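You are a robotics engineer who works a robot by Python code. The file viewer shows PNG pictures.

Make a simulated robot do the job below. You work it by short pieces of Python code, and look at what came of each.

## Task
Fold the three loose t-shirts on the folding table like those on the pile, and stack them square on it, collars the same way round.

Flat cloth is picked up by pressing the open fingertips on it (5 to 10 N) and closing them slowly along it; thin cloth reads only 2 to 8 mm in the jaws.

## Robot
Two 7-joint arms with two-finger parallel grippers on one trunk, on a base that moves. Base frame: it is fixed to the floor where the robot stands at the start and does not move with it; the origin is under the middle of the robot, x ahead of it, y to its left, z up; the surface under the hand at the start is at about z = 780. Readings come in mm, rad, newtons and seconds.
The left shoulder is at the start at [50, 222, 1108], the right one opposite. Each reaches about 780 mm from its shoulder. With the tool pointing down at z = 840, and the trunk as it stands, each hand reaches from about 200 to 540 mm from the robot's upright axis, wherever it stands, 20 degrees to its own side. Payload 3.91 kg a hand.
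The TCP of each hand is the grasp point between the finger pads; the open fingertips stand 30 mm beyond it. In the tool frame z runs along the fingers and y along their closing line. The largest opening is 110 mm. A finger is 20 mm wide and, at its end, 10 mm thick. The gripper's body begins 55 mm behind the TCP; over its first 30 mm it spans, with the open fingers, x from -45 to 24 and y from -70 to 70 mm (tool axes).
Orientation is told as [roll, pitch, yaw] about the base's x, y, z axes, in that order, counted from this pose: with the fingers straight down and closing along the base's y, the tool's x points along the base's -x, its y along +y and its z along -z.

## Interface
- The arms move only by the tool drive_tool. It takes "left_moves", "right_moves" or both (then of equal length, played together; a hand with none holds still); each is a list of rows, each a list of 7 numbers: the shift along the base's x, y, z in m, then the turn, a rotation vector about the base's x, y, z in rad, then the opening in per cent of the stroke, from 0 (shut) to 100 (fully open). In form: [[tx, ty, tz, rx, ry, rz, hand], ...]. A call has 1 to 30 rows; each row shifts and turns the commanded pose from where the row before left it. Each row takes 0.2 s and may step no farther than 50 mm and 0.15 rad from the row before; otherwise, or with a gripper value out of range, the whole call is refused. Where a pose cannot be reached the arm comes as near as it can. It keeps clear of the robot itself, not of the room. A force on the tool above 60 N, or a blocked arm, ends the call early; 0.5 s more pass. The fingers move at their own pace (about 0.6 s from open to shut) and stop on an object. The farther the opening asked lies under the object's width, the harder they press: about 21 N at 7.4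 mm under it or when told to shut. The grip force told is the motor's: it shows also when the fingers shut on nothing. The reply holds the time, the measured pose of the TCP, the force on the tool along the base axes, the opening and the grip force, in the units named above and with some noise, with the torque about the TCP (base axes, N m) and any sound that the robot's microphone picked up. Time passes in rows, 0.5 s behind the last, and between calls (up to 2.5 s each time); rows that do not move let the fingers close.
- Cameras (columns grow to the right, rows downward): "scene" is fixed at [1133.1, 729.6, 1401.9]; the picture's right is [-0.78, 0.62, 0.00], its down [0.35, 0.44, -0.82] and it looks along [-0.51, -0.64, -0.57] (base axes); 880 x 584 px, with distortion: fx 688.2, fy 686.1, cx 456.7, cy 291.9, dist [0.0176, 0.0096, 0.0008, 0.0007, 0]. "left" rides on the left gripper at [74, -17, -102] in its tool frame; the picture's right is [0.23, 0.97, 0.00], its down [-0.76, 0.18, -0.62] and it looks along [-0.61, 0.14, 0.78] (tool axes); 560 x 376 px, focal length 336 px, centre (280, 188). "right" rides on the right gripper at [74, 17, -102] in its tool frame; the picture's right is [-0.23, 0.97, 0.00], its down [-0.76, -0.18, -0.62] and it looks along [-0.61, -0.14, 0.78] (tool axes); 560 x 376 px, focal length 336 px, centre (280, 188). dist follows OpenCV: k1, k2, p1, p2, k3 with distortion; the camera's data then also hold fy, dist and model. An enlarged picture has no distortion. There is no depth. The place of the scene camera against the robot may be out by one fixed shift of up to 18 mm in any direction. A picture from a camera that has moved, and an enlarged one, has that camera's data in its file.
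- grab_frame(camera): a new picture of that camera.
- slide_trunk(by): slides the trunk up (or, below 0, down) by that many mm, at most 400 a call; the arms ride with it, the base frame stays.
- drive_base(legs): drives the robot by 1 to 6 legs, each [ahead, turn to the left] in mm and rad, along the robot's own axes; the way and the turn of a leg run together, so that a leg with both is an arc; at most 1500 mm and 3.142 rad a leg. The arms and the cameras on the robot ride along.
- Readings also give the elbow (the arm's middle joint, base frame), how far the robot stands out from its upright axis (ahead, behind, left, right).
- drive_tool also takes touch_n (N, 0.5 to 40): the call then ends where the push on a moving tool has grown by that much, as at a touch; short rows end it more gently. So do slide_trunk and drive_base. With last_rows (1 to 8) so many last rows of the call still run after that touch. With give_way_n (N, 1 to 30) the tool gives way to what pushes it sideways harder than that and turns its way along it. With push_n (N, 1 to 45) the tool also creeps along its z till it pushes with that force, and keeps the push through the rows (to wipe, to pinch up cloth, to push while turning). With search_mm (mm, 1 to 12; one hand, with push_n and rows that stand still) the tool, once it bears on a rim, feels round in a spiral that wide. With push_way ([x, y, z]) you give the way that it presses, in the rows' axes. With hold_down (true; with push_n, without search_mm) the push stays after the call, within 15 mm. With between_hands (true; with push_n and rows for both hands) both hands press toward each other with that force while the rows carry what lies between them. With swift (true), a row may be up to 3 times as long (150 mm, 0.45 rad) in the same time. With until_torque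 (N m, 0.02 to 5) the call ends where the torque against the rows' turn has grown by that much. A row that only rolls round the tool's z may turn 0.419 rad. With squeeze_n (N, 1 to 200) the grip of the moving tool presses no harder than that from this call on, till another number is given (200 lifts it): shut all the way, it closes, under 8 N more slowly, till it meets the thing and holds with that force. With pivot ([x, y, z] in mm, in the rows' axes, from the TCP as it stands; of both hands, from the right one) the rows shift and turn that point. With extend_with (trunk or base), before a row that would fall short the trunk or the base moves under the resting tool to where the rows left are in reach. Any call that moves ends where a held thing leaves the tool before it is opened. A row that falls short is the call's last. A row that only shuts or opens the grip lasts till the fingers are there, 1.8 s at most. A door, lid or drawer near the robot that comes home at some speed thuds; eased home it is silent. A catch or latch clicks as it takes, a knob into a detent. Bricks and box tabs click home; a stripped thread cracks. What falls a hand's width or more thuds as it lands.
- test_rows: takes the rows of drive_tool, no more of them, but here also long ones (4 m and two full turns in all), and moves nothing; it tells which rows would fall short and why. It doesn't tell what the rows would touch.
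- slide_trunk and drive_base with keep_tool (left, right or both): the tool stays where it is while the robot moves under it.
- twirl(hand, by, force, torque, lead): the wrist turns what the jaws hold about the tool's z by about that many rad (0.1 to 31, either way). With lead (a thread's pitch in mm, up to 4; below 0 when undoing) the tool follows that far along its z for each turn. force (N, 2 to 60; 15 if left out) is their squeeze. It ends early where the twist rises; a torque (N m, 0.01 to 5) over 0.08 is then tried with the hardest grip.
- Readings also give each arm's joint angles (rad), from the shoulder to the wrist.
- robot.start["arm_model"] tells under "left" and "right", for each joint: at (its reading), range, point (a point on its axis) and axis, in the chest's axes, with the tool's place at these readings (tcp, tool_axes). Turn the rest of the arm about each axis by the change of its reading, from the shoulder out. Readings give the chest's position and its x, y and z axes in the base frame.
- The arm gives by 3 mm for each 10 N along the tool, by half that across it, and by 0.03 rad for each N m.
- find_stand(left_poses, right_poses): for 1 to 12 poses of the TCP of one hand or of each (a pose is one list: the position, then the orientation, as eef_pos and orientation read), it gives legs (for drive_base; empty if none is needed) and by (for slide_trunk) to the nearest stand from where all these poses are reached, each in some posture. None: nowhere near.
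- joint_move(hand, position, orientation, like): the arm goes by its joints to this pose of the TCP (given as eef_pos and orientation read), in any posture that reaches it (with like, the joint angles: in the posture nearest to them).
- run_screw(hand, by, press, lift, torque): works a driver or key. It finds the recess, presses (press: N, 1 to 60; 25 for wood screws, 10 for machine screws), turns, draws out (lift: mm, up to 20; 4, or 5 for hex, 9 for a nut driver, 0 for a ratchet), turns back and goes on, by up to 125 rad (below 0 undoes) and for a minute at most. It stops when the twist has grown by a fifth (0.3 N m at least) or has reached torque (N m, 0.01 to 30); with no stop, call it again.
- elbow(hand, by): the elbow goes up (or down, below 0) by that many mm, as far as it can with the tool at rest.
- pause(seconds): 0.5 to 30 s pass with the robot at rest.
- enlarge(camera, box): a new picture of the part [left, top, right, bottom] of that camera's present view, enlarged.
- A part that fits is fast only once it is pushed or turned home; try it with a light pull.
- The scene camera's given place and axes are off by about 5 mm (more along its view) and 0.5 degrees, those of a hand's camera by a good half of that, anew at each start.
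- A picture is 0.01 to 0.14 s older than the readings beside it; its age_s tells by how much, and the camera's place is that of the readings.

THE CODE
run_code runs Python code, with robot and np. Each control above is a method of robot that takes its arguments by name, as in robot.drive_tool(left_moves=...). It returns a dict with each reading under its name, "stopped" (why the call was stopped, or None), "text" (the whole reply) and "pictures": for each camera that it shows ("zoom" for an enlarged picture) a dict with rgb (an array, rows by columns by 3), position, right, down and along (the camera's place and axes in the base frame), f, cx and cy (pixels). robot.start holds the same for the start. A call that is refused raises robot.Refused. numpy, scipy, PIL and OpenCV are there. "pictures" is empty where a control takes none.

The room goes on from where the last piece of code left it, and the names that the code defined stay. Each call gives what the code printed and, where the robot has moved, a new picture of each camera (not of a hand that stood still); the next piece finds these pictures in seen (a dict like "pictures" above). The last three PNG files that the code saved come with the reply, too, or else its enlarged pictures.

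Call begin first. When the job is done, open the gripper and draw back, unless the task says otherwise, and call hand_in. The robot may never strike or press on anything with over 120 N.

Request:
begin()

```text
The code runs in /workdir/runs/start0.
time: 0.0
left_eef_pos: [379.5, 356.4, 1066.6]
left_orientation: [-0.002, 0.001, 0.001]
left_wrist_force: [-0.3, 0.7, -1.0]
left_moment: [-0.02, 0.0, 0.01]
left_gripper_width: 109.9
left_gripper_force: 0.0
left_joint angles: [-0.33, 2.087, 0.515, 1.845, 2.073, -1.562, 0.489]
left_elbow: [114.7, 476.2, 1248.0]
right_eef_pos: [403.8, 17.2, 1025.9]
right_orientation: [0.001, 0.002, 0.0]
right_wrist_force: [-0.1, 0.2, 1.0]
right_moment: [0.01, 0.03, 0.01]
right_gripper_width: 109.8
right_gripper_force: 0.0
right_joint angles: [1.595, 0.157, -1.246, 1.585, -1.541, 1.899, -1.705]
right_elbow: [348.0, -247.8, 1123.6]
trunk travel left (down, up): [-350.0, 132.0]
robot x, y, heading: [-2.6, 1.0, 0.002]
stands out: [448.0, 293.0, 549.0, 311.0]
chest position: [0.0, 0.5, 1106.9]
chest axes: [[1.0, 0.0, 0.0], [0.0, 1.0, 0.0], [0.0, 0.0, 1.0]]
at 0 s; pictures: scene, right, left
```

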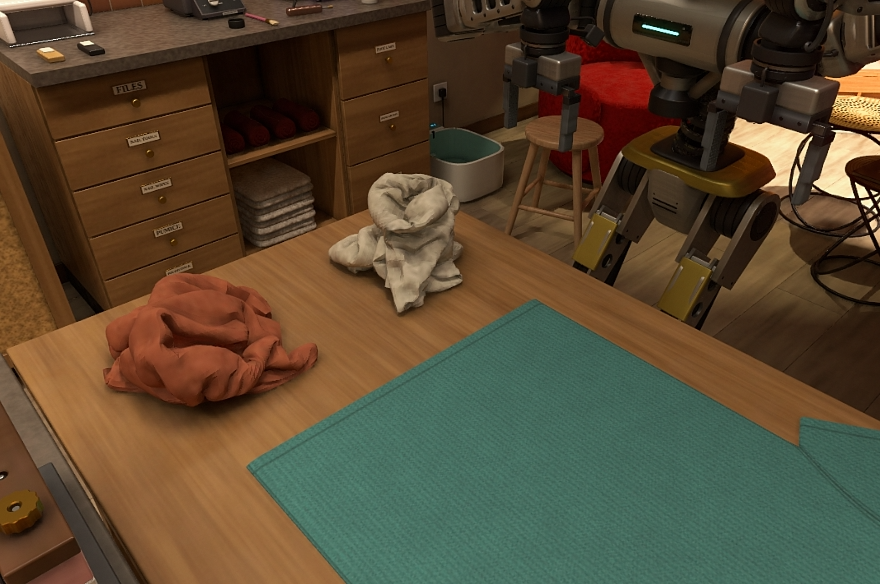

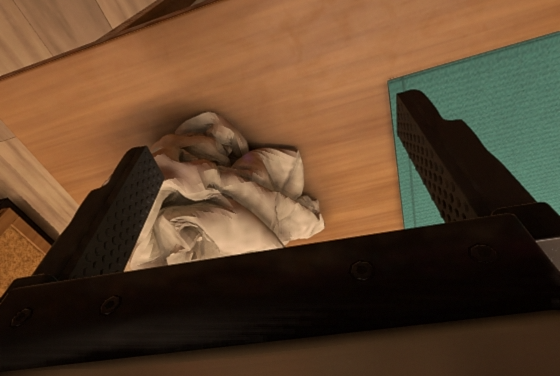

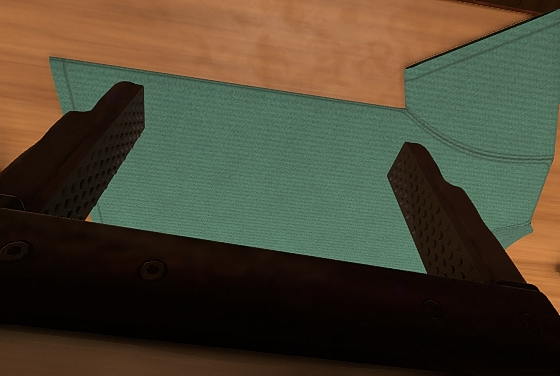

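```python
import json, time
s=robot.start
for k,v in s.items():
    if k=='pictures':
        for c,p in v.items():
            print(c,{kk:(vv if kk!='rgb' else vv.shape) for kk,vv in p.items()})
    elif k!='text':
        print(k,v)
print([m for m in dir(robot) if not m.startswith('_')])
```

```text
stopped None
time 0.0
left_eef_pos [379.5, 356.4, 1066.6]
left_orientation [-0.002, 0.001, 0.001]
left_wrist_force [-0.3, 0.7, -1.0]
left_moment [-0.02, 0.0, 0.01]
left_gripper_width 109.9
left_gripper_force 0.0
left_joint angles [-0.33, 2.087, 0.515, 1.845, 2.073, -1.562, 0.489]
left_elbow [114.7, 476.2, 1248.0]
right_eef_pos [403.8, 17.2, 1025.9]
right_orientation [0.001, 0.002, 0.0]
right_wrist_force [-0.1, 0.2, 1.0]
right_moment [0.01, 0.03, 0.01]
right_gripper_width 109.8
right_gripper_force 0.0
right_joint angles [1.595, 0.157, -1.246, 1.585, -1.541, 1.899, -1.705]
right_elbow [348.0, -247.8, 1123.6]
trunk travel left (down, up) [-350.0, 132.0]
robot x, y, heading [-2.6, 1.0, 0.002]
stands out [448.0, 293.0, 549.0, 311.0]
chest position [0.0, 0.5, 1106.9]
chest axes [[1.0, 0.0, 0.0], [0.0, 1.0, 0.0], [0.0, 0.0, 1.0]]
scene {'position': array([1133.1,  729.6, 1401.9]), 'right': array([-0.7818,  0.6235,  0.    ]), 'down': array([ 0.3535,  0.4433, -0.8237]), 'along': array([-0.5136, -0.644 , -0.567 ]), 'f': 688.2, 'cx': 456.7, 'cy': 291.9, 'fy': 686.1, 'dist': array([0.0176, 0.0096, 0.0008, 0.0007, 0.    ]), 'model': 'radial', 'age_s': 0.125, 'rgb': (584, 880, 3)}
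right {'position': array([ 329.6,   34. , 1127.4]), 'right': array([ 0.2275,  0.9738, -0.0011]), 'down': array([ 0.7622, -0.1773,  0.6226]), 'along': array([ 0.606 , -0.1425, -0.7826]), 'f': 336.1, 'cx': 280.0, 'cy': 188.0, 'age_s': 0.132, 'rgb': (376, 560, 3)}
left {'position': array([ 305.9,  339.5, 1170. ]), 'right': array([-0.2288,  0.9734, -0.002 ]), 'down': array([0.7606, 0.18  , 0.6238]), 'along': array([ 0.6076,  0.1411, -0.7816]), 'f': 336.1, 'cx': 280.0, 'cy': 188.0, 'age_s': 0.112, 'rgb': (376, 560, 3)}
arm_model {'left': {'at': [-0.33022, 2.08706, 0.51452, 1.84429, 2.07415, -1.56242, 0.48922], 'range': [[-1.15192, 2.96706], [-0.40143, 2.56563], [-2.56563, 2.56563], [0.03491, 2.51327], [-2.86234, 2.86234], [-2.00713, 2.00713], [-3.00197, 3.00197]], 'point': [[50.0, 157.8, 0.0], [50.0, 222.2, 0.0], [64.3, 299.9, 41.7], [116.9, 476.2, 141.4], [206.6, 448.4, 150.3], [379.5, 356.6, 148.7], [379.6, 356.6, 93.7]], 'axis': [[0.0, -1.0, 0.0], [0.946, 0.0, -0.3243], [-0.1601, -0.8697, -0.4669], [0.2201, 0.4297, -0.8758], [-0.8833, 0.4688, 0.0081], [-0.4688, -0.8833, -0.0004], [-0.0004, -0.0003, 1.0]], 'slides': [False, False, False, False, False, False, False], 'tcp': [379.6, 356.7, -41.3], 'tool_axes': [[-1.0, -0.0013, -0.0004], [-0.0013, 1.0, 0.0003], [0.0004, 0.0003, -1.0]]}, 'right': {'at': [1.59506, 0.15778, -1.24651, 1.58476, -1.54078, 1.89839, -1.70554], 'range': [[-1.15192, 2.96706], [-0.40143, 2.56563], [-2.56563, 2.56563], [0.03491, 2.51327], [-2.86234, 2.86234], [-2.00713, 2.00713], [-3.00197, 3.00197]], 'point': [[50.0, -157.8, 0.0], [50.0, -222.2, 0.0], [138.1, -236.3, 2.1], [346.6, -250.3, 13.6], [378.2, -166.7, 43.8], [403.1, 17.0, 106.8], [403.1, 17.0, 51.8]], 'axis': [[0.0, -1.0, 0.0], [0.0242, 0.0, -0.9997], [0.9873, -0.1572, 0.0239], [-0.073, -0.3146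, 0.9464], [0.1275, 0.9382, 0.3217], [-0.9909, 0.1346, 0.0], [0.0, -0.0001, -1.0]], 'slides': [False, False, False, False, False, False, False], 'tcp': [403.1, 17.0, -83.2], 'tool_axes': [[-1.0, 0.0002, 0.0], [0.0002, 1.0, -0.0001], [0.0, -0.0001, -1.0]]}}
['Refused', 'start']
at 0 s; pictures: none, as the robot has not moved
```

```python
import cv2
from PIL import Image
from scipy.spatial.transform import Rotation as Rot
TZ=780.
def proj(p,P):
    P=np.asarray(P,float); d=P-np.asarray(p['position'])
    z=d@np.asarray(p['along']); x=d@np.asarray(p['right'])/z; y=d@np.asarray(p['down'])/z
    if 'dist' in p and p['dist'] is not None:
        k1,k2,p1,p2,k3=p['dist']; r2=x*x+y*y; r=1+k1*r2+k2*r2*r2+k3*r2**3
        x,y=x*r+2*p1*x*y+p2*(r2+2*x*x), y*r+p1*(r2+2*y*y)+2*p2*x*y
    return np.stack([p['cx']+p['f']*x,p['cy']+p.get('fy',p['f'])*y,z],-1)
def ray(p,u,v):
    x=(u-p['cx'])/p['f']; y=(v-p['cy'])/p.get('fy',p['f'])
    if 'dist' in p and p['dist'] is not None:
        q=cv2.undistortPoints(np.array([[[x,y]]],float),np.eye(3),np.asarray(p['dist'],float))[0,0]; x,y=q
    d=np.asarray(p['along'])+x*np.asarray(p['right'])+y*np.asarray(p['down'])
    return np.asarray(p['position'],float),d/np.linalg.norm(d)
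def unproj(p,u,v,z=None):
    z=TZ if z is None else z
    o,d=ray(p,u,v); return o+d*(z-o[2])/d[2]
def tri(*obs):
    A=np.zeros((3,3)); b=np.zeros(3); rs=[]
    for p,u,v in obs:
        o,d=ray(p,u,v); M=np.eye(3)-np.outer(d,d); A+=M; b+=M@o; rs.append((o,M))
    X=np.linalg.solve(A,b)
    return X.round(1),[round(float(np.linalg.norm(M@(X-o))),1) for o,M in rs]
def ortho(p,xr,yr,res=1.5,z=None,mask=None):
    # top view: up = +x, left = +y
    z=TZ if z is None else z
    xs=np.arange(xr[1],xr[0],-res); ys=np.arange(yr[1],yr[0],-res)
    X,Y=np.meshgrid(xs,ys,indexing='ij'); q=proj(p,np.stack([X,Y,np.full_like(X,z)],-1))
    h,w=p['rgb'].shape[:2]
    ok=(q[...,2]>0)&(q[...,0]>=0)&(q[...,0]<w-1)&(q[...,1]>=0)&(q[...,1]<h-1)
    mx=np.where(ok,q[...,0],-10).astype(np.float32); my=np.where(ok,q[...,1],-10).astype(np.float32)
    im=cv2.remap(np.ascontiguousarray(p['rgb']),mx,my,cv2.INTER_LINEAR)
    if mask is not None: ok&=cv2.remap(mask.astype(np.uint8),mx,my,cv2.INTER_NEAREST)>0
    im[~ok]=0
    return im,ok
def grid(im,xr,yr,res,step=100,lines=True):
    im=np.ascontiguousarray(im.copy()); ov=im.copy()
    for x in range(int(np.ceil(xr[0]/step))*step,int(xr[1])+1,step):
        r=int(round((xr[1]-x)/res)); cv2.line(ov,(0,r),(im.shape[1] if lines else 8,r),(255,255,255),1)
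    for y in range(int(np.ceil(yr[0]/step))*step,int(yr[1])+1,step):
        c=int(round((yr[1]-y)/res)); cv2.line(ov,(c,0),(c,im.shape[0] if lines else 8),(255,255,255),1)
    im=cv2.addWeighted(ov,0.25,im,0.75,0)
    for x in range(int(np.ceil(xr[0]/step))*step,int(xr[1])+1,step):
        r=int(round((xr[1]-x)/res)); cv2.putText(im,str(x),(2,r+4),0,0.4,(255,255,0),1,cv2.LINE_AA)
    for y in range(int(np.ceil(yr[0]/step))*step,int(yr[1])+1,step):
        c=int(round((yr[1]-y)/res)); cv2.putText(im,str(y),(c-12,12),0,0.4,(255,255,0),1,cv2.LINE_AA)
    return im
def save(im,n): Image.fromarray(im).save(n+'.png')
P0=robot.start['pictures']
xr,yr=(100,1300),(-700,1100)
im,ok=ortho(P0['scene'],xr,yr,1.6); save(grid(im,xr,yr,1.6),'a')
im,ok=ortho(P0['left'],xr,yr,1.6); im2,ok2=ortho(P0['right'],xr,yr,1.6); im[ok2&(im2.sum(-1)>100)]=im2[ok2&(im2.sum(-1)>100)]; save(grid(im,xr,yr,1.6),'b')
```

```text
at 0 s; pictures: a.png, b.png
```

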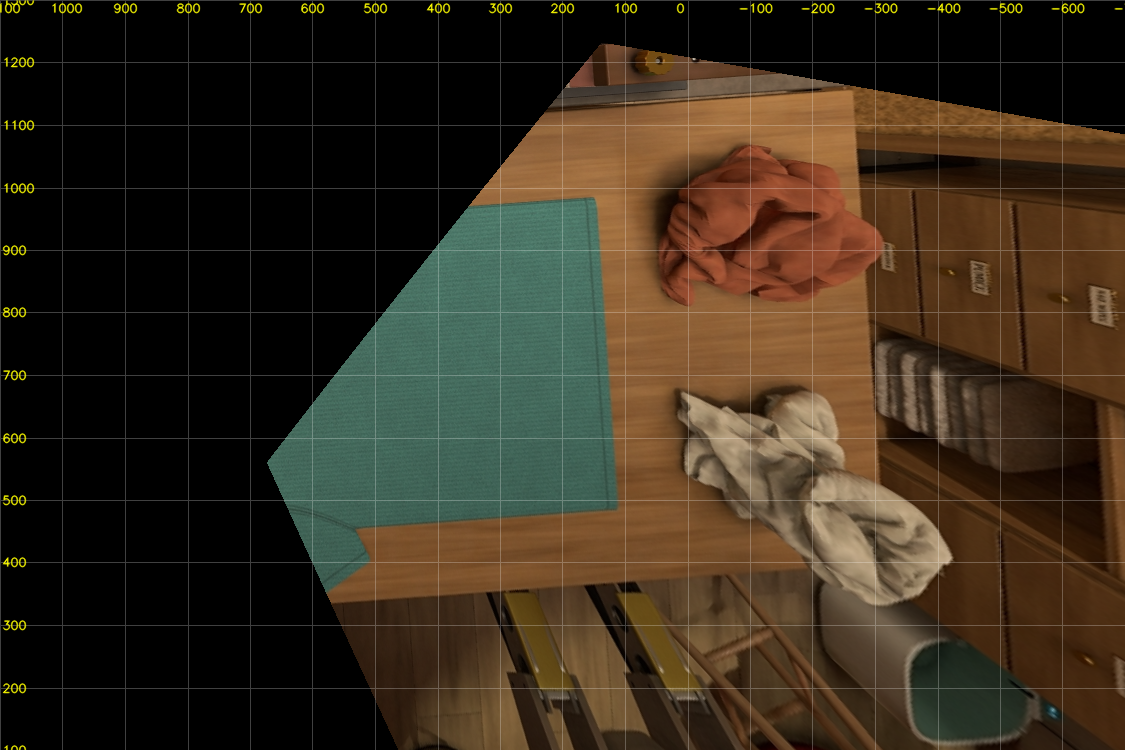

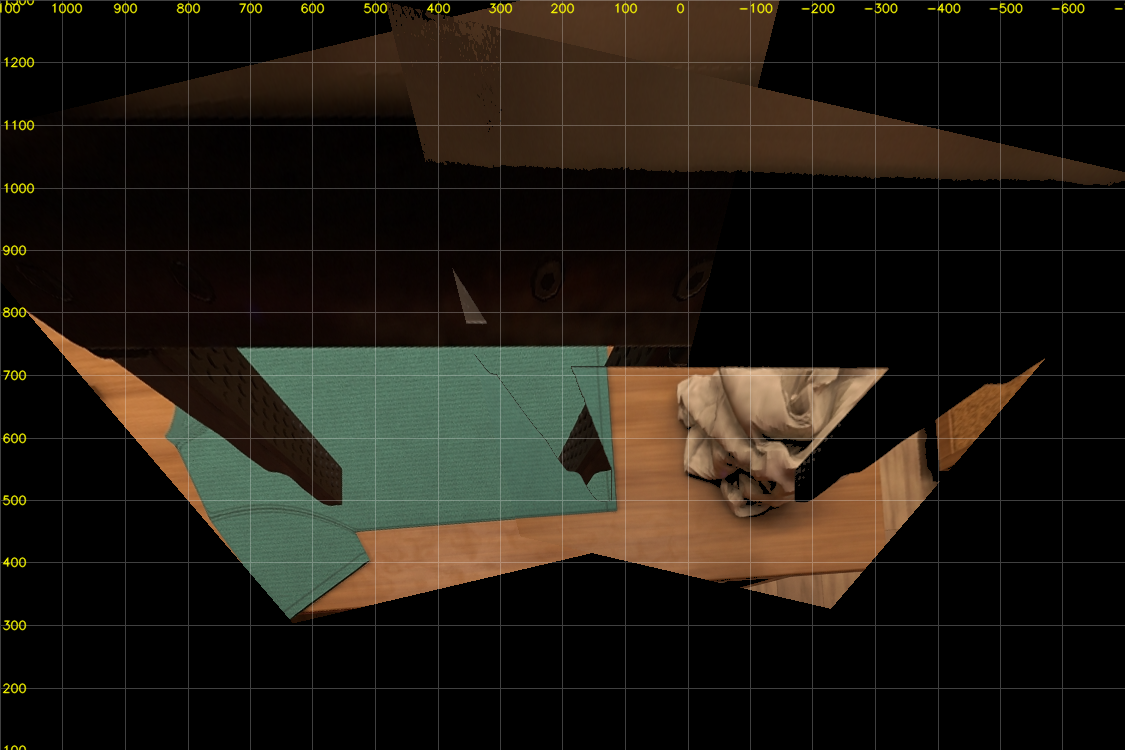

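```python
ST=dict(robot.start)
R0=np.diag([-1.,1,-1])
def upd(r):
    global ST
    for k,v in r.items():
        if k not in('pictures',): ST[k]=v
    return r
def pos(h): return np.array(ST[h+'_eef_pos'],float)
def rot(h): return Rot.from_euler('xyz',ST[h+'_orientation'])
def E(r=0,p=0,y=0): return Rot.from_euler('xyz',[r,p,y],degrees=True)
GR={'left':100.,'right':100.}
def show(r=None,hs=('left','right')):
    for h in hs:
        print(h,'pos',ST[h+'_eef_pos'],'ori',np.degrees(ST[h+'_orientation']).round(1),'F',ST[h+'_wrist_force'],'w',ST[h+'_gripper_width'],'gf',ST[h+'_gripper_force'],'elb',ST[h+'_elbow'])
    print('t',ST['time'],'base',ST['robot x, y, heading'],'chest',ST['chest position'],'stopped',ST['stopped'])
def seg_rows(p0,r0,p1,r1,n,g):
    dp=(np.asarray(p1,float)-p0)/1000/n; dr=(r1*r0.inv()).as_rotvec()/n
    return [[*dp,*dr,g] for _ in range(n)]
def nseg(p0,r0,p1,r1,step,astep):
    return max(1,int(np.ceil(np.linalg.norm(np.asarray(p1,float)-p0)/step-1e-6)),int(np.ceil((r1*r0.inv()).magnitude()/astep-1e-6)))
def mkrows(L=None,R=None,step=40,astep=0.12):
    # L,R: lists of waypoints (pos, rot or None, grip or None)
    W={'left':L,'right':R}; hs=[h for h in W if W[h] is not None]
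    cur={h:(pos(h),rot(h),GR[h]) for h in hs}; rows={h:[] for h in hs}
    for i in range(len(W[hs[0]])):
        tg={}
        for h in hs:
            w=list(W[h][i])+[None]*3
            tg[h]=(cur[h][0] if w[0] is None else np.asarray(w[0],float),cur[h][1] if w[1] is None else w[1],cur[h][2] if w[2] is None else w[2])
        n=max(nseg(cur[h][0],cur[h][1],tg[h][0],tg[h][1],step,astep) for h in hs)
        for h in hs:
            rows[h]+=seg_rows(cur[h][0],cur[h][1],tg[h][0],tg[h][1],n,tg[h][2]); cur[h]=tg[h]
    return rows
def play(rows,verbose=True,**kw):
    hs=list(rows); N=len(rows[hs[0]]); r=None
    for i in range(0,N,30):
        a={h+'_moves':[[float(x) for x in q] for q in rows[h][i:i+30]] for h in hs}
        r=upd(robot.drive_tool(**a,**kw))
        for h in hs: GR[h]=rows[h][min(i+29,N-1)][6]
        extra=[l for l in r['text'].split('\n') if not any(l.startswith(k) for k in ('time','left_','right_','trunk travel','robot x','stands out','chest'))]
        if extra and verbose: print('  >',' | '.join(extra))
        if r['stopped']:
            if verbose: print('  STOP',r['stopped'])
            break
    return r
def go(L=None,R=None,step=40,astep=0.12,**kw):
    return play(mkrows(L,R,step,astep),**kw)
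def test(L=None,R=None):
    rows=mkrows(L,R,1000,3)
    r=robot.test_rows(**{h+'_moves':[[float(x) for x in q] for q in rows[h]] for h in rows})
    print(r['text']); return r
def grab(c): 
    r=robot.grab_frame(camera=c); return r['pictures'][c]
r=test(L=[([380,450,1250],E(0,-10,45))])
print(r.keys())
r=upd(robot.slide_trunk(by=130)); print(r['text'])
```

```text
every row is in reach
dict_keys(['stopped', 'text', 'every row is in reach', 'pictures'])
time: 2.1
left_eef_pos: [380.0, 358.0, 1196.1]
left_orientation: [-0.002, 0.001, 0.001]
left_wrist_force: [-1.0, -1.3, 0.1]
left_moment: [0.03, -0.02, 0.05]
left_gripper_width: 109.9
left_gripper_force: 0.0
left_joint angles: [-0.326, 2.089, 0.511, 1.843, 2.077, -1.562, 0.487]
left_elbow: [116.8, 477.3, 1381.8]
right_eef_pos: [404.4, 17.3, 1153.9]
right_orientation: [0.001, 0.002, 0.0]
right_wrist_force: [0.0, 0.3, 0.3]
right_moment: [0.01, 0.04, -0.02]
right_gripper_width: 109.8
right_gripper_force: 0.0
right_joint angles: [1.599, 0.159, -1.25, 1.583, -1.538, 1.895, -1.707]
right_elbow: [347.6, -250.0, 1250.2]
trunk travel left (down, up): [-480.0, 2.0]
robot x, y, heading: [-2.6, 1.0, 0.002]
stands out: [449.0, 293.0, 549.0, 311.0]
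chest position: [0.3, 0.3, 1237.4]
chest axes: [[1.0, 0.0, -0.0002], [0.0, 1.0, -0.0001], [0.0002, 0.0001, 1.0]]
at 2 s; pictures: scene, right, left
```

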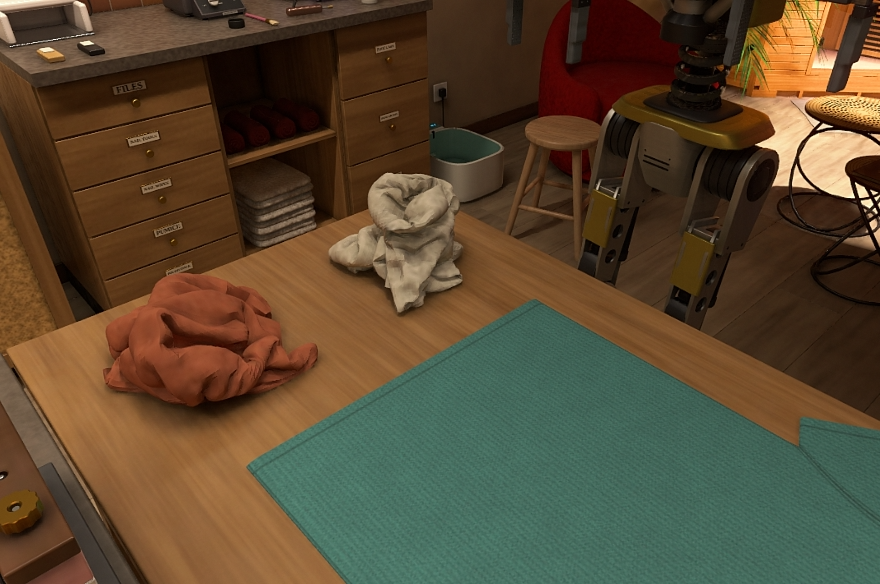

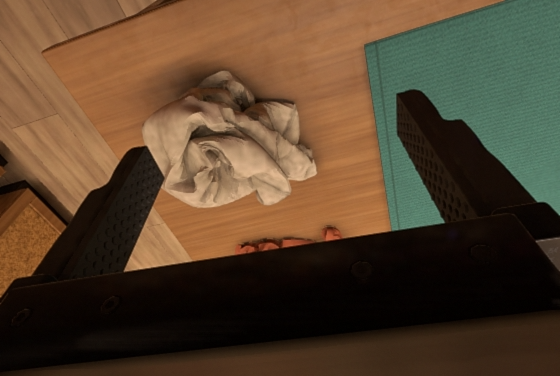

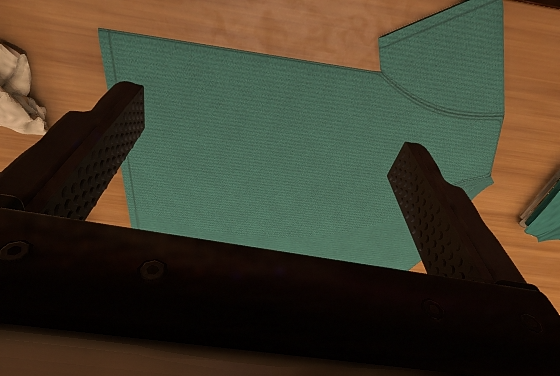

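```python
test(L=[([450,650,1300],E(0,-5,45))])
r=go(L=[([450,650,1300],E(0,-5,45))]); show(); print(r['pictures'].keys())
```

```text
left hand would fall short: row 1 (row 1: the arm is stretched; short by 40.0 mm and 0.105 rad; no clear posture reaches the last pose from here; it does with the base 200.0 mm ahead and 0.0 to the left; it does with the tool turned by [0.367, -0.367, 0.0] rad about the base axes; with extend_with the robot looks for a place from which the rows are in reach)
  > left hand out of reach, approached as far as the arm can: row 8 (row 8: the arm is stretched; short by 41.0 mm and 0.105 rad) | left joints allow a turn about the tool's z of: [2.967, -2.967]
left pos [440.1, 612.0, 1287.5] ori [ 0.3 -4.6 39.1] F [0.7, -0.4, -0.4] w 109.9 gf 0.0 elb [233.9, 415.8, 1362.4]
right pos [402.8, 17.7, 1154.5] ori [0.1 0.1 0. ] F [-0.8, 0.0, -0.2] w 109.8 gf 0.1 elb [343.4, -249.8, 1253.0]
t 4.4 base [-2.6, 1.0, 0.002] chest [-0.2, 0.2, 1237.6] stopped None
dict_keys([])
at 4 s; pictures: scene, left
```

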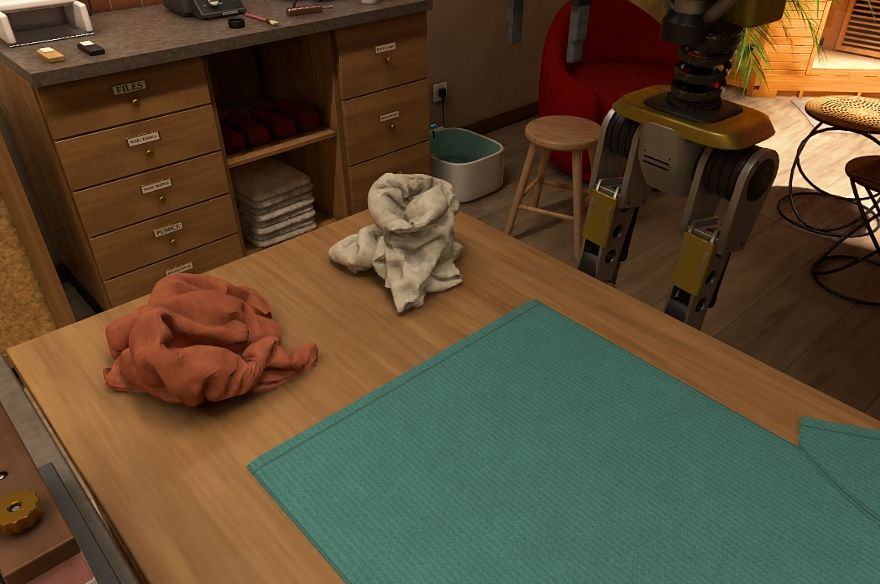

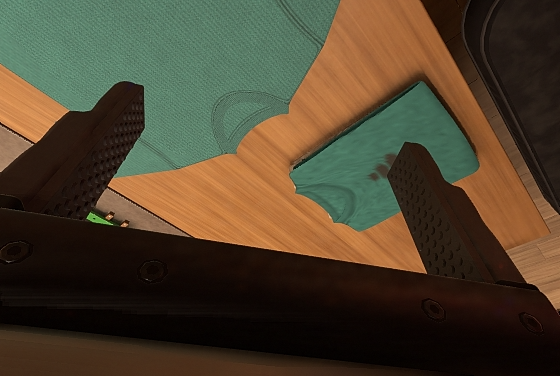

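```python
p=seen['left']
xr,yr=(150,1300),(200,1600)
im,ok=ortho(p,xr,yr,1.3); save(grid(im,xr,yr,1.3),'a')
z=robot.enlarge(camera='left',box=[270,60,510,250])['pictures']['zoom']; save(z['rgb'],'b')
z=robot.enlarge(camera='left',box=[180,60,330,180])['pictures']['zoom']; save(z['rgb'],'c')
```

```text
at 4 s; pictures: a.png, b.png, c.png
```

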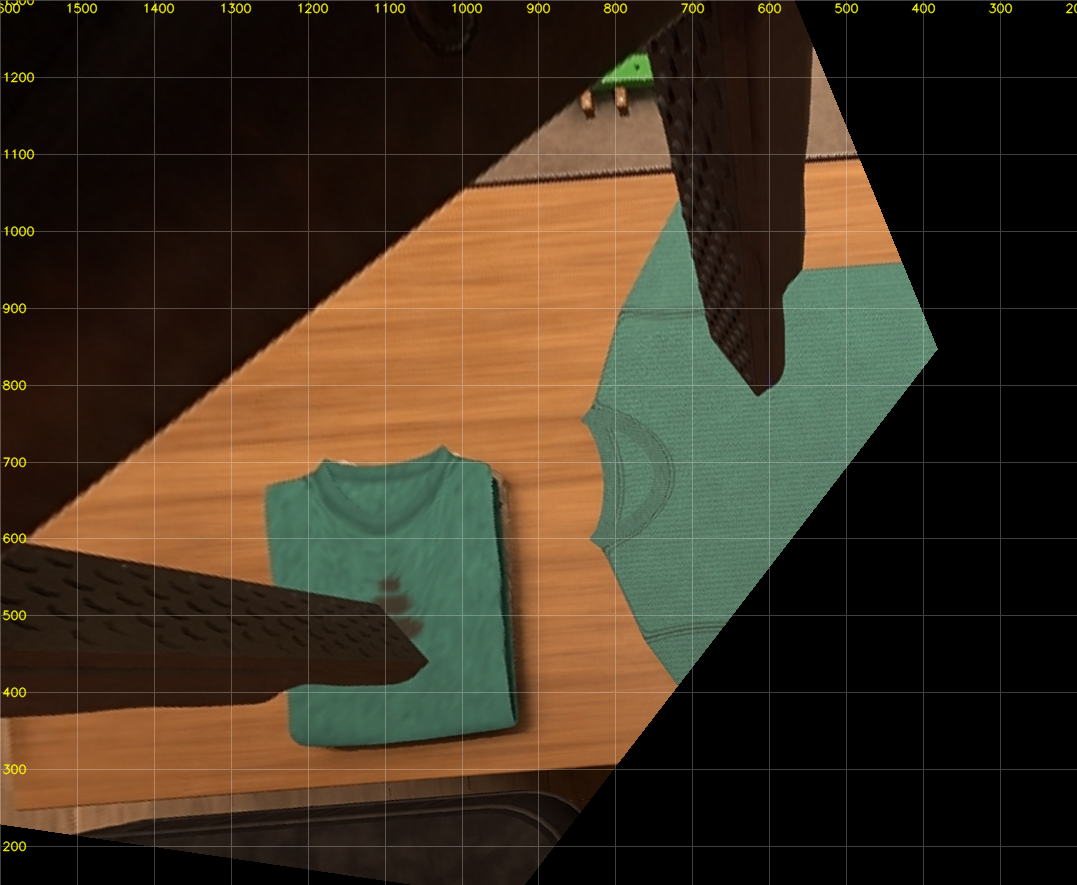

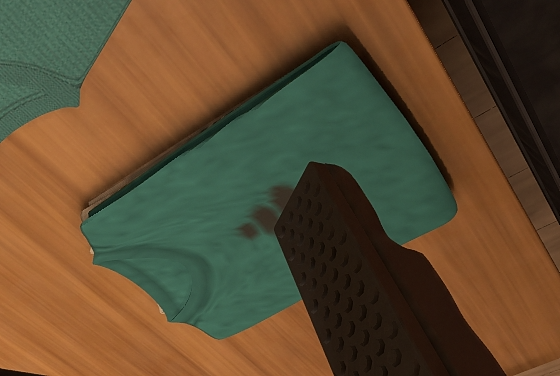

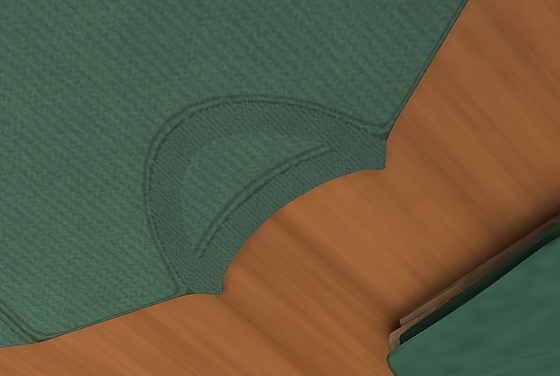

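```python
V={}
V['l1']=seen['left']
go(L=[([250,620,1300],E(0,-5,90))]); V['l2']=grab('left')
go(L=[([120,620,1300],E(0,-10,130))]); V['l3']=grab('left')
show()
save(V['l2']['rgb'],'a'); save(V['l3']['rgb'],'b')
```

```text
> left joints allow a turn about the tool's z of: [4.189, -2.094]
  > left joints allow a turn about the tool's z of: [4.712, -1.396]
left pos [121.5, 617.5, 1298.7] ori [ 1.000e-01 -9.700e+00  1.299e+02] F [0.8, 0.7, -0.4] w 109.9 gf 0.0 elb [-82.0, 422.7, 1415.8]
right pos [403.3, 17.7, 1154.3] ori [0.1 0.1 0. ] F [0.1, -0.8, -0.3] w 109.8 gf 0.1 elb [349.0, -250.1, 1251.5]
t 8.2 base [-2.6, 1.0, 0.002] chest [0.6, 0.6, 1237.4] stopped None
at 8 s; pictures: scene, left, a.png, b.png
```

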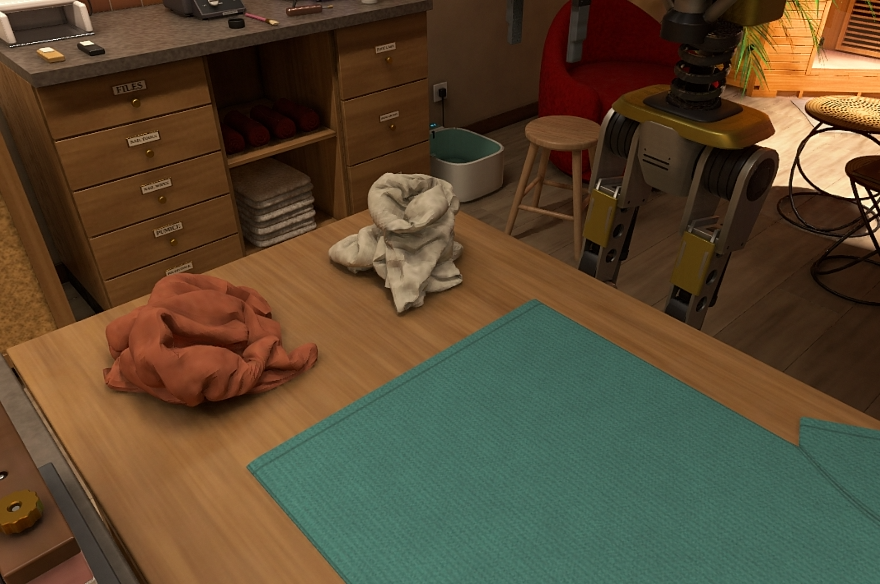

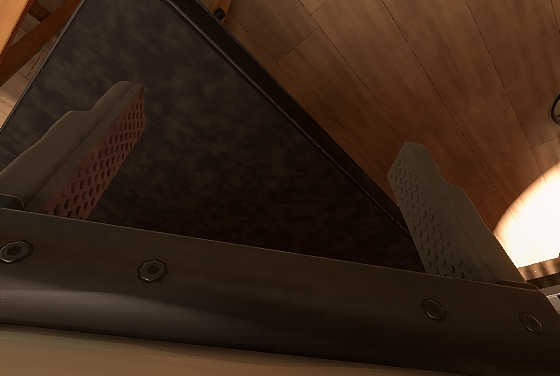

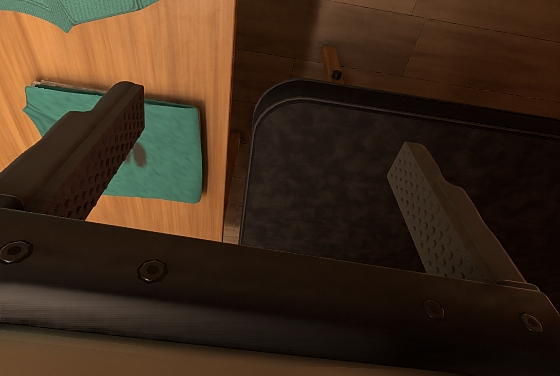

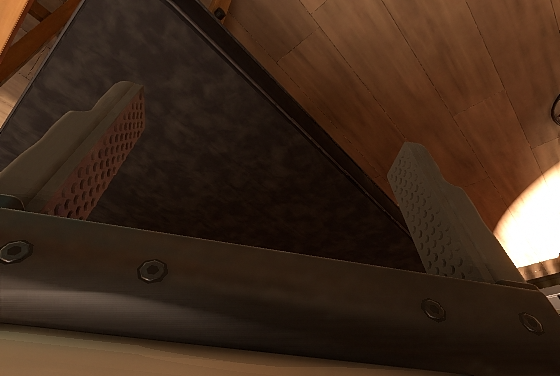

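```python
print(tri((V['l2'],337,75),(V['l3'],218,14)))
go(L=[([100,480,1300],E(0,12,100))]); V['l4']=grab('left')
go(L=[([-50,560,1300],E(0,0,160))]); V['l5']=grab('left')
show()
xr,yr=(-900,700),(200,1700)
ims=[]
for k in ['l2','l4']:
    im,ok=ortho(V[k],xr,yr,2.5,z=700); ims.append(grid(im,xr,yr,2.5,200))
save(np.hstack(ims),'a'); save(V['l4']['rgb'],'b')
```

```text
(array([ 16.2, 954.7, 390.8]), [3.4, 3.4])
  > left joints allow a turn about the tool's z of: [4.363, -1.571]
  > left hand out of reach, approached as far as the arm can: row 2 (row 2: joint 2, 6 at its end (1 is at the shoulder); short by 10.0 mm and 0.052 rad) | left joints allow a turn about the tool's z of: [4.538, -1.396]
left pos [77.2, 495.3, 1299.4] ori [  1.   10.2 110.2] F [0.4, 0.0, -0.4] w 109.9 gf 0.2 elb [-159.0, 396.9, 1362.1]
right pos [403.3, 17.9, 1154.3] ori [0.1 0.1 0. ] F [-0.5, 0.4, 0.3] w 109.8 gf 0.0 elb [346.5, -252.0, 1251.4]
t 10.5 base [-2.6, 1.0, 0.002] chest [0.7, 0.7, 1236.6] stopped None
at 11 s; pictures: scene, left, a.png, b.png
```

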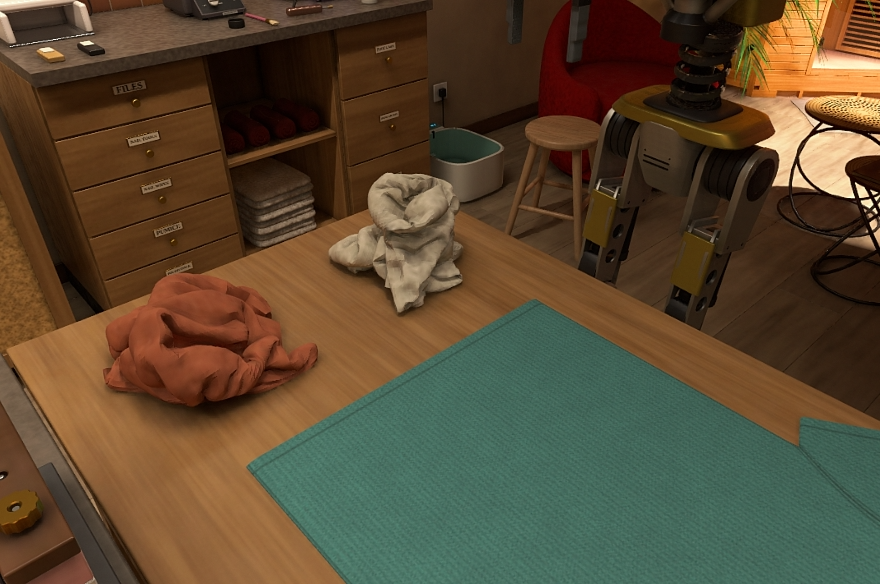

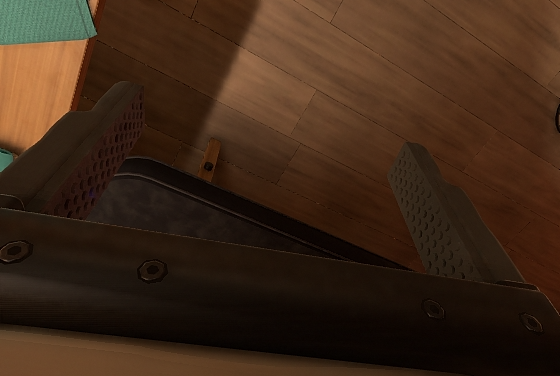

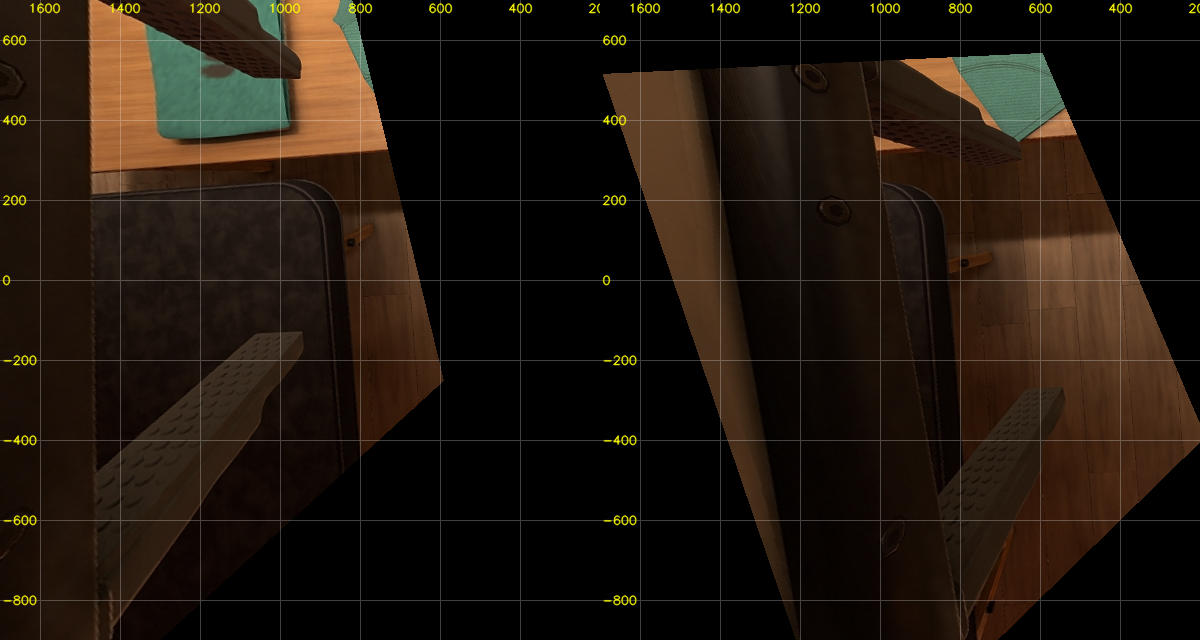

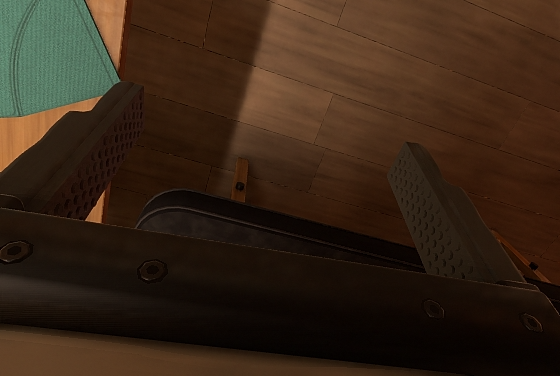

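```python
go(L=[([250,520,1250],E(0,0,60)),([380,380,1200],E(0,0,0))])
go(R=[([300,-330,1100],E(0,0,0))])
test(R=[([250,-380,1000],E(0,20,90))])
go(R=[([250,-380,1000],E(0,20,90))]); V['r1']=grab('right'); show()
```

```text
> left joints allow a turn about the tool's z of: [3.491, -2.793]
  > right joints allow a turn about the tool's z of: [5.236, -0.524]
right hand would fall short: row 1 (row 1: joint 7 at its end (1 is at the shoulder); short by 69.0 mm and 0.908 rad; another posture of the arm reaches the last pose; with extend_with the robot looks for a place from which the rows are in reach)
  > right hand out of reach, approached as far as the arm can: row 7 (row 7: joint 7 at its end (1 is at the shoulder); short by 8.0 mm and 0.087 rad) | right joints allow a turn about the tool's z of: [5.934, 0.0]
left pos [378.4, 378.4, 1200.4] ori [-0.1 -0.6 -0.2] F [0.1, -0.3, -0.4] w 109.9 gf 0.0 elb [105.6, 473.1, 1393.3]
right pos [276.8, -350.3, 1057.5] ori [-4.2  8.4 38.9] F [0.1, -0.4, 0.4] w 109.8 gf 0.1 elb [81.1, -518.4, 1237.3]
t 19.0 base [-2.6, 1.0, 0.002] chest [-0.8, -0.5, 1242.2] stopped None
at 19 s; pictures: scene, right, left
```

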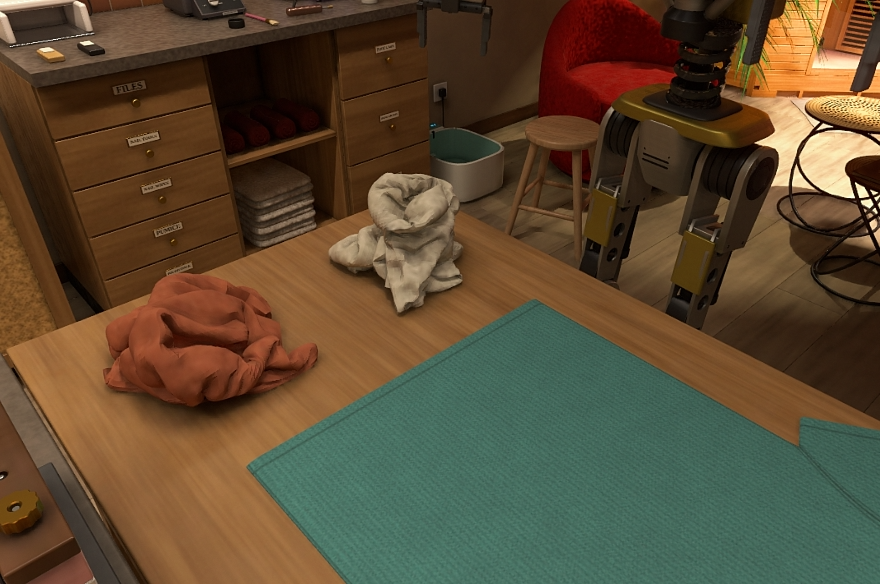

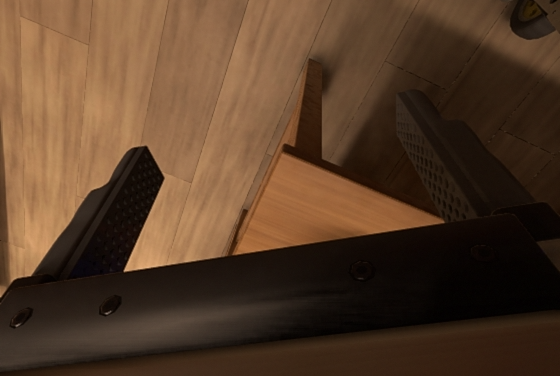

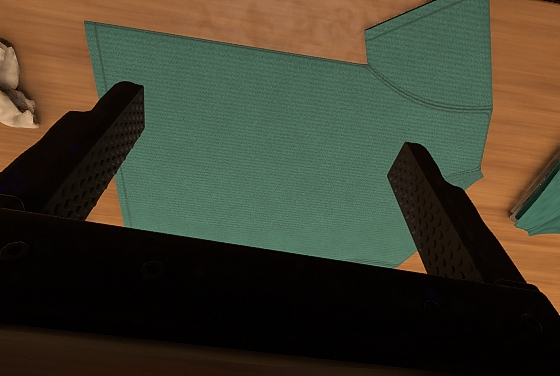

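```python
AM=robot.start['arm_model']
def fk(h,q,full=False):
    m=AM[h]; R=np.eye(3); t=np.zeros(3); pts=[];axs=[]
    for i in range(7):
        a=np.array(m['axis'][i]); a/=np.linalg.norm(a); p=np.array(m['point'][i])
        pts.append(R@p+t); axs.append(R@a)
        th=q[i]-m['at'][i]; K=np.array([[0,-a[2],a[1]],[a[2],0,-a[0]],[-a[1],a[0],0]])
        Ri=np.eye(3)+np.sin(th)*K+(1-np.cos(th))*K@K
        t=R@(p-Ri@p)+t; R=R@Ri
    P=R@np.array(m['tcp'])+t; T=R@np.array(m['tool_axes']).T
    return (P,T,np.array(pts),np.array(axs)) if full else (P,T)
def chest():
    return np.array(ST['chest position']),np.array(ST['chest axes']).T
for h in('left','right'):
    P,T,pts,axs=fk(h,ST[h+'_joint angles'],True); c,C=chest()
    print(h,ST[h+'_joint angles'],(C@P+c).round(1),pos(h))
    P,T,pts,axs=fk(h,np.zeros(7),True); print(P.round(1),T.round(2)); print(pts.round(1)); print(axs.round(2))
```

```text
left [-0.216, 2.121, 0.342, 1.817, 2.107, -1.51, 0.387] [ 377.7  378.8 1201.7] [ 378.4  378.4 1200.4]
[  50.   222.2 -775.6] [[-1. -0. -0.]
 [-0.  1. -0.]
 [ 0. -0. -1.]]
[[  50.   157.8    0. ]
 [  50.   222.2    0. ]
 [  50.   222.2  -89.3]
 [  70.   222.2 -297.6]
 [  50.   222.2 -389.8]
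 [  50.   222.1 -585.6]
 [  50.1  222.1 -640.6]]
[[ 0. -1.  0.]
 [ 1.  0. -0.]
 [-0.  0.  1.]
 [ 0. -1.  0.]
 [ 0.  0.  1.]
 [ 0. -1.  0.]
 [ 0.  0.  1.]]
right [1.374, 1.541, -1.363, 2.361, -1.62, 1.738, -3.011] [ 276.2 -351.1 1056.8] [ 276.8 -350.3 1057.5]
[  49.9 -222.4 -775.5] [[-1. -0. -0.]
 [-0.  1. -0.]
 [ 0. -0. -1.]]
[[  50.  -157.8    0. ]
 [  50.  -222.2    0. ]
 [  50.  -222.3  -89.2]
 [  70.  -222.4 -297.6]
 [  49.9 -222.3 -389.7]
 [  49.9 -222.4 -585.5]
 [  49.9 -222.4 -640.5]]
[[ 0. -1.  0.]
 [-1.  0.  0.]
 [-0. -0. -1.]
 [ 0. -1.  0.]
 [-0. -0. -1.]
 [ 0. -1.  0.]
 [-0. -0. -1.]]
at 19 s; pictures: none, as the robot has not moved
```

```python
go(R=[([330,-370,1180],E(0,0,0))])
def jm(h,p,R,like=None):
    kw={} if like is None else {'like':[float(x) for x in like]}
    r=upd(robot.joint_move(hand=h,position=[float(x) for x in p],orientation=[float(x) for x in R.as_euler('xyz')],**kw))
    extra=[l for l in r['text'].split('\n') if not any(l.startswith(k) for k in ('time','left_','right_','trunk travel','robot x','stands out','chest'))]
    if extra: print('  >',' | '.join(extra))
    return r
jm('right',[378,-378,1200],E(),like=[-0.216, 2.121, 0.342, 1.817, 2.107, -1.51, 0.387]); show(); print(ST['right_joint angles'])
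test(R=[([300,-380,1050],E(0,0,90)),([300,-380,1050],E(0,10,130))])
```

```text
> right joints allow a turn about the tool's z of: [5.411, -0.524]
left pos [378.4, 378.5, 1200.5] ori [-0.1 -0.6 -0.2] F [-0.1, 0.3, 0.3] w 109.9 gf 0.1 elb [103.1, 471.1, 1395.2]
right pos [376.9, -378.9, 1203.3] ori [ 0.3 -0.2  0. ] F [1.2, -0.1, 0.2] w 109.8 gf 0.1 elb [104.6, -471.6, 1397.6]
t 28.6 base [-2.6, 1.0, 0.002] chest [-0.6, 0.9, 1241.1] stopped None
[-0.216, 2.135, 0.34, 1.808, 2.126, -1.515, 0.38]
every row is in reach
at 29 s; pictures: scene, right
```

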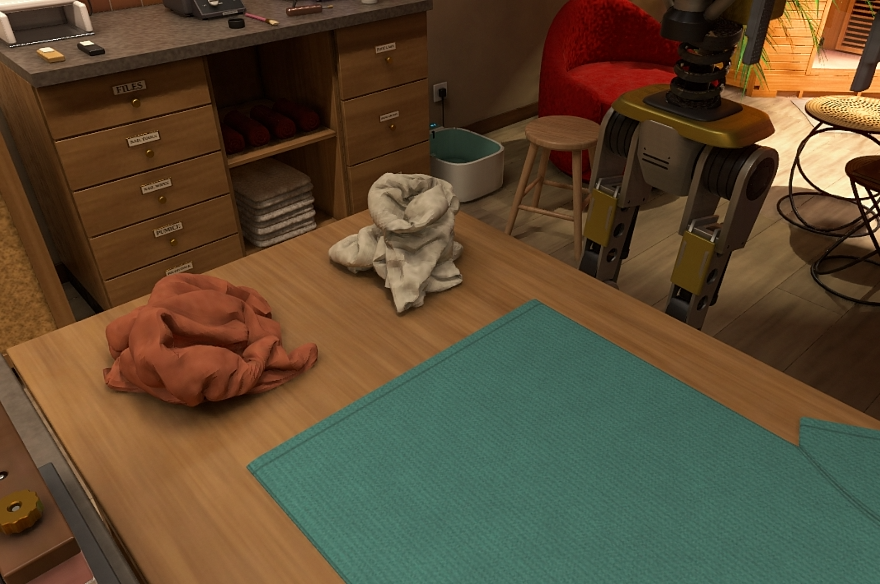

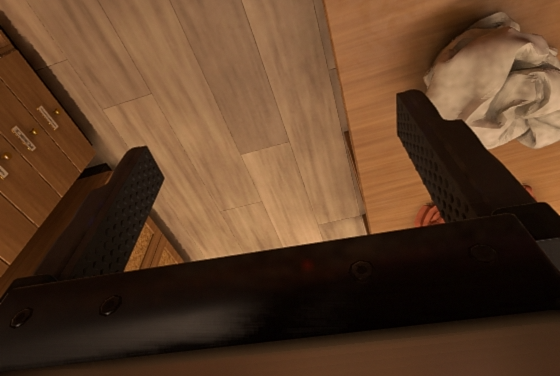

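```python
V['r2']=seen['right']
go(R=[([200,-560,1000],E(0,0,60)),([150,-560,900],E(0,0,100))]); V['r3']=grab('right'); show()
go(R=[([150,-560,900],E(0,-25,100))]); V['r4']=grab('right'); show()
save(V['r3']['rgb'],'a')
```

```text
> right joints allow a turn about the tool's z of: [5.76, -1.047]
left pos [378.5, 378.6, 1200.3] ori [-0.1 -0.6 -0.2] F [-0.6, 0.4, 0.3] w 109.9 gf 0.0 elb [103.1, 471.1, 1395.2]
right pos [150.4, -558.5, 900.9] ori [ -0.2   0.2 100.4] F [0.0, 0.3, 0.1] w 109.8 gf 0.0 elb [-16.9, -499.4, 1315.3]
t 32.2 base [-2.6, 1.0, 0.002] chest [-0.5, 0.8, 1240.9] stopped None
  > right joints allow a turn about the tool's z of: [5.76, -0.524]
left pos [378.5, 378.9, 1200.2] ori [-0.1 -0.6 -0.2] F [-0.1, -0.6, 0.7] w 109.9 gf 0.0 elb [102.3, 473.8, 1395.3]
right pos [149.7, -560.8, 900.1] ori [  0.  -24.9  99.7] F [0.2, 1.2, 0.2] w 109.8 gf 0.0 elb [3.2, -514.8, 1276.7]
t 34.0 base [-2.6, 1.0, 0.002] chest [-0.6, 0.8, 1240.9] stopped None
at 34 s; pictures: scene, right, a.png
```

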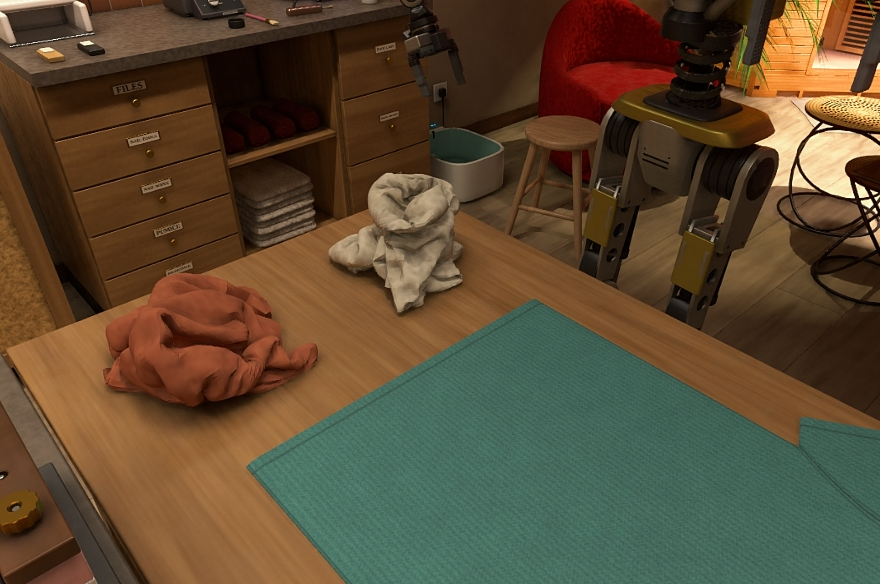

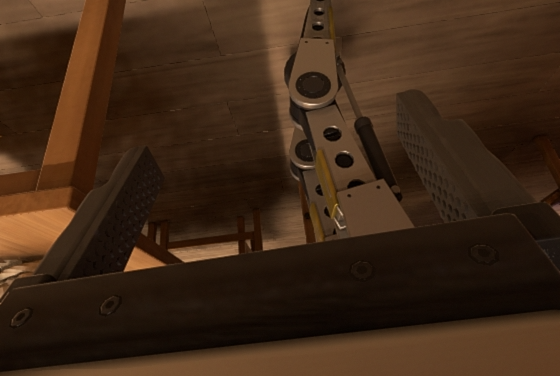

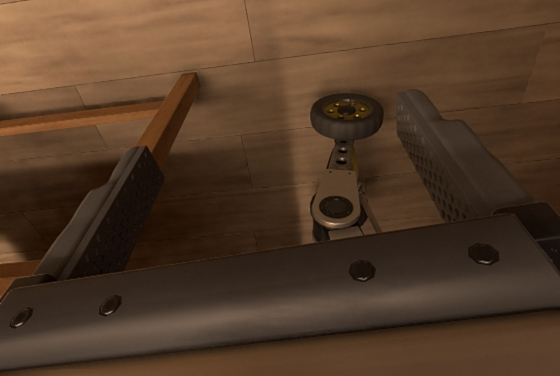

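```python
def onplane(p,u,v,n,d0):
    o,d=ray(p,u,v); n=np.array(n,float); return (o+d*(d0-o@n)/(d@n)).round(0)
sc=seen['scene']
print('waist base',onplane(sc,697,103,[0,1,0],0),'hip front',onplane(sc,658,160,[0,1,0],0),'plate front',onplane(sc,655,118,[0,1,0],0))
print('left hip axis',onplane(sc,762,172,[0,1,0],190),'chest bottom',onplane(sc,690,40,[0,1,0],0))
print('knee',onplane(V['r4'],313,84,[0,1,0],-170),onplane(V['r3'],336,207,[0,1,0],-170),'wheel',onplane(V['r3'],346,107,[0,0,1],90))
print('knee tri',tri((V['r4'],313,84),(V['r3'],336,207)))
print('corner',unproj(V['r1'],283,147),unproj(sc,367,207),unproj(sc,7,349))
print('leg foot',unproj(V['r1'],315,62,0),unproj(V['r3'],190,74,0))
print('far leg',unproj(V['r4'],245,218,0),unproj(V['r4'],157,222,0),unproj(V['r4'],256,217,0))
z=robot.enlarge(camera='right',box=[100,170,340,290])['pictures']['zoom']; save(np.clip(z['rgb']*2.0,0,255).astype(np.uint8),'a')
z=robot.enlarge(camera='scene',box=[560,0,880,330])['pictures']['zoom']; save(np.clip(z['rgb']*1.5,0,255).astype(np.uint8),'b')
print('near edge',[unproj(V['l2'],*q).round(0) for q in [(235,2),(223,240)]],[unproj(V['l1'],*q).round(0) for q in [(424,2),(556,240)]])
print('far edge',[unproj(V['l1'],*q).round(0) for q in [(2,122),(108,185),(193,236)]])
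```

```text
waist base [-40.   0. 949.] hip front [ 54.   0. 857.] plate front [ 87.   0. 948.]
left hip axis [ 20. 190. 889.] chest bottom [  23.    0. 1076.]
knee [  57. -170.  485.] [  59. -170.  491.] wheel [ -19. -199.   90.]
knee tri (array([  51.6, -136.5,  453.3]), [0.7, 0.7])
corner [ 389.80525986 -322.87018335  780.        ] [ 524.07149635 -313.58743151  780.        ] [1154.89780032 -261.74803476  780.        ]
leg foot [ 415.30335578 -275.48319885    0.        ] [ 441.60342518 -285.75633684    0.        ]
far leg [ 404.73263543 1647.73277083    0.        ] [1025.51864785 1551.48289931    0.        ] [ 322.7801297  1650.61211632    0.        ]
near edge [array([320., 711., 780.]), array([ 266., 1356.,  780.])] [array([303., 804., 780.]), array([ 240., 1624.,  780.])]
far edge [array([1090.,  485.,  780.]), array([1072.,  725.,  780.]), array([1054.,  988.,  780.])]
at 34 s; pictures: a.png, b.png
```

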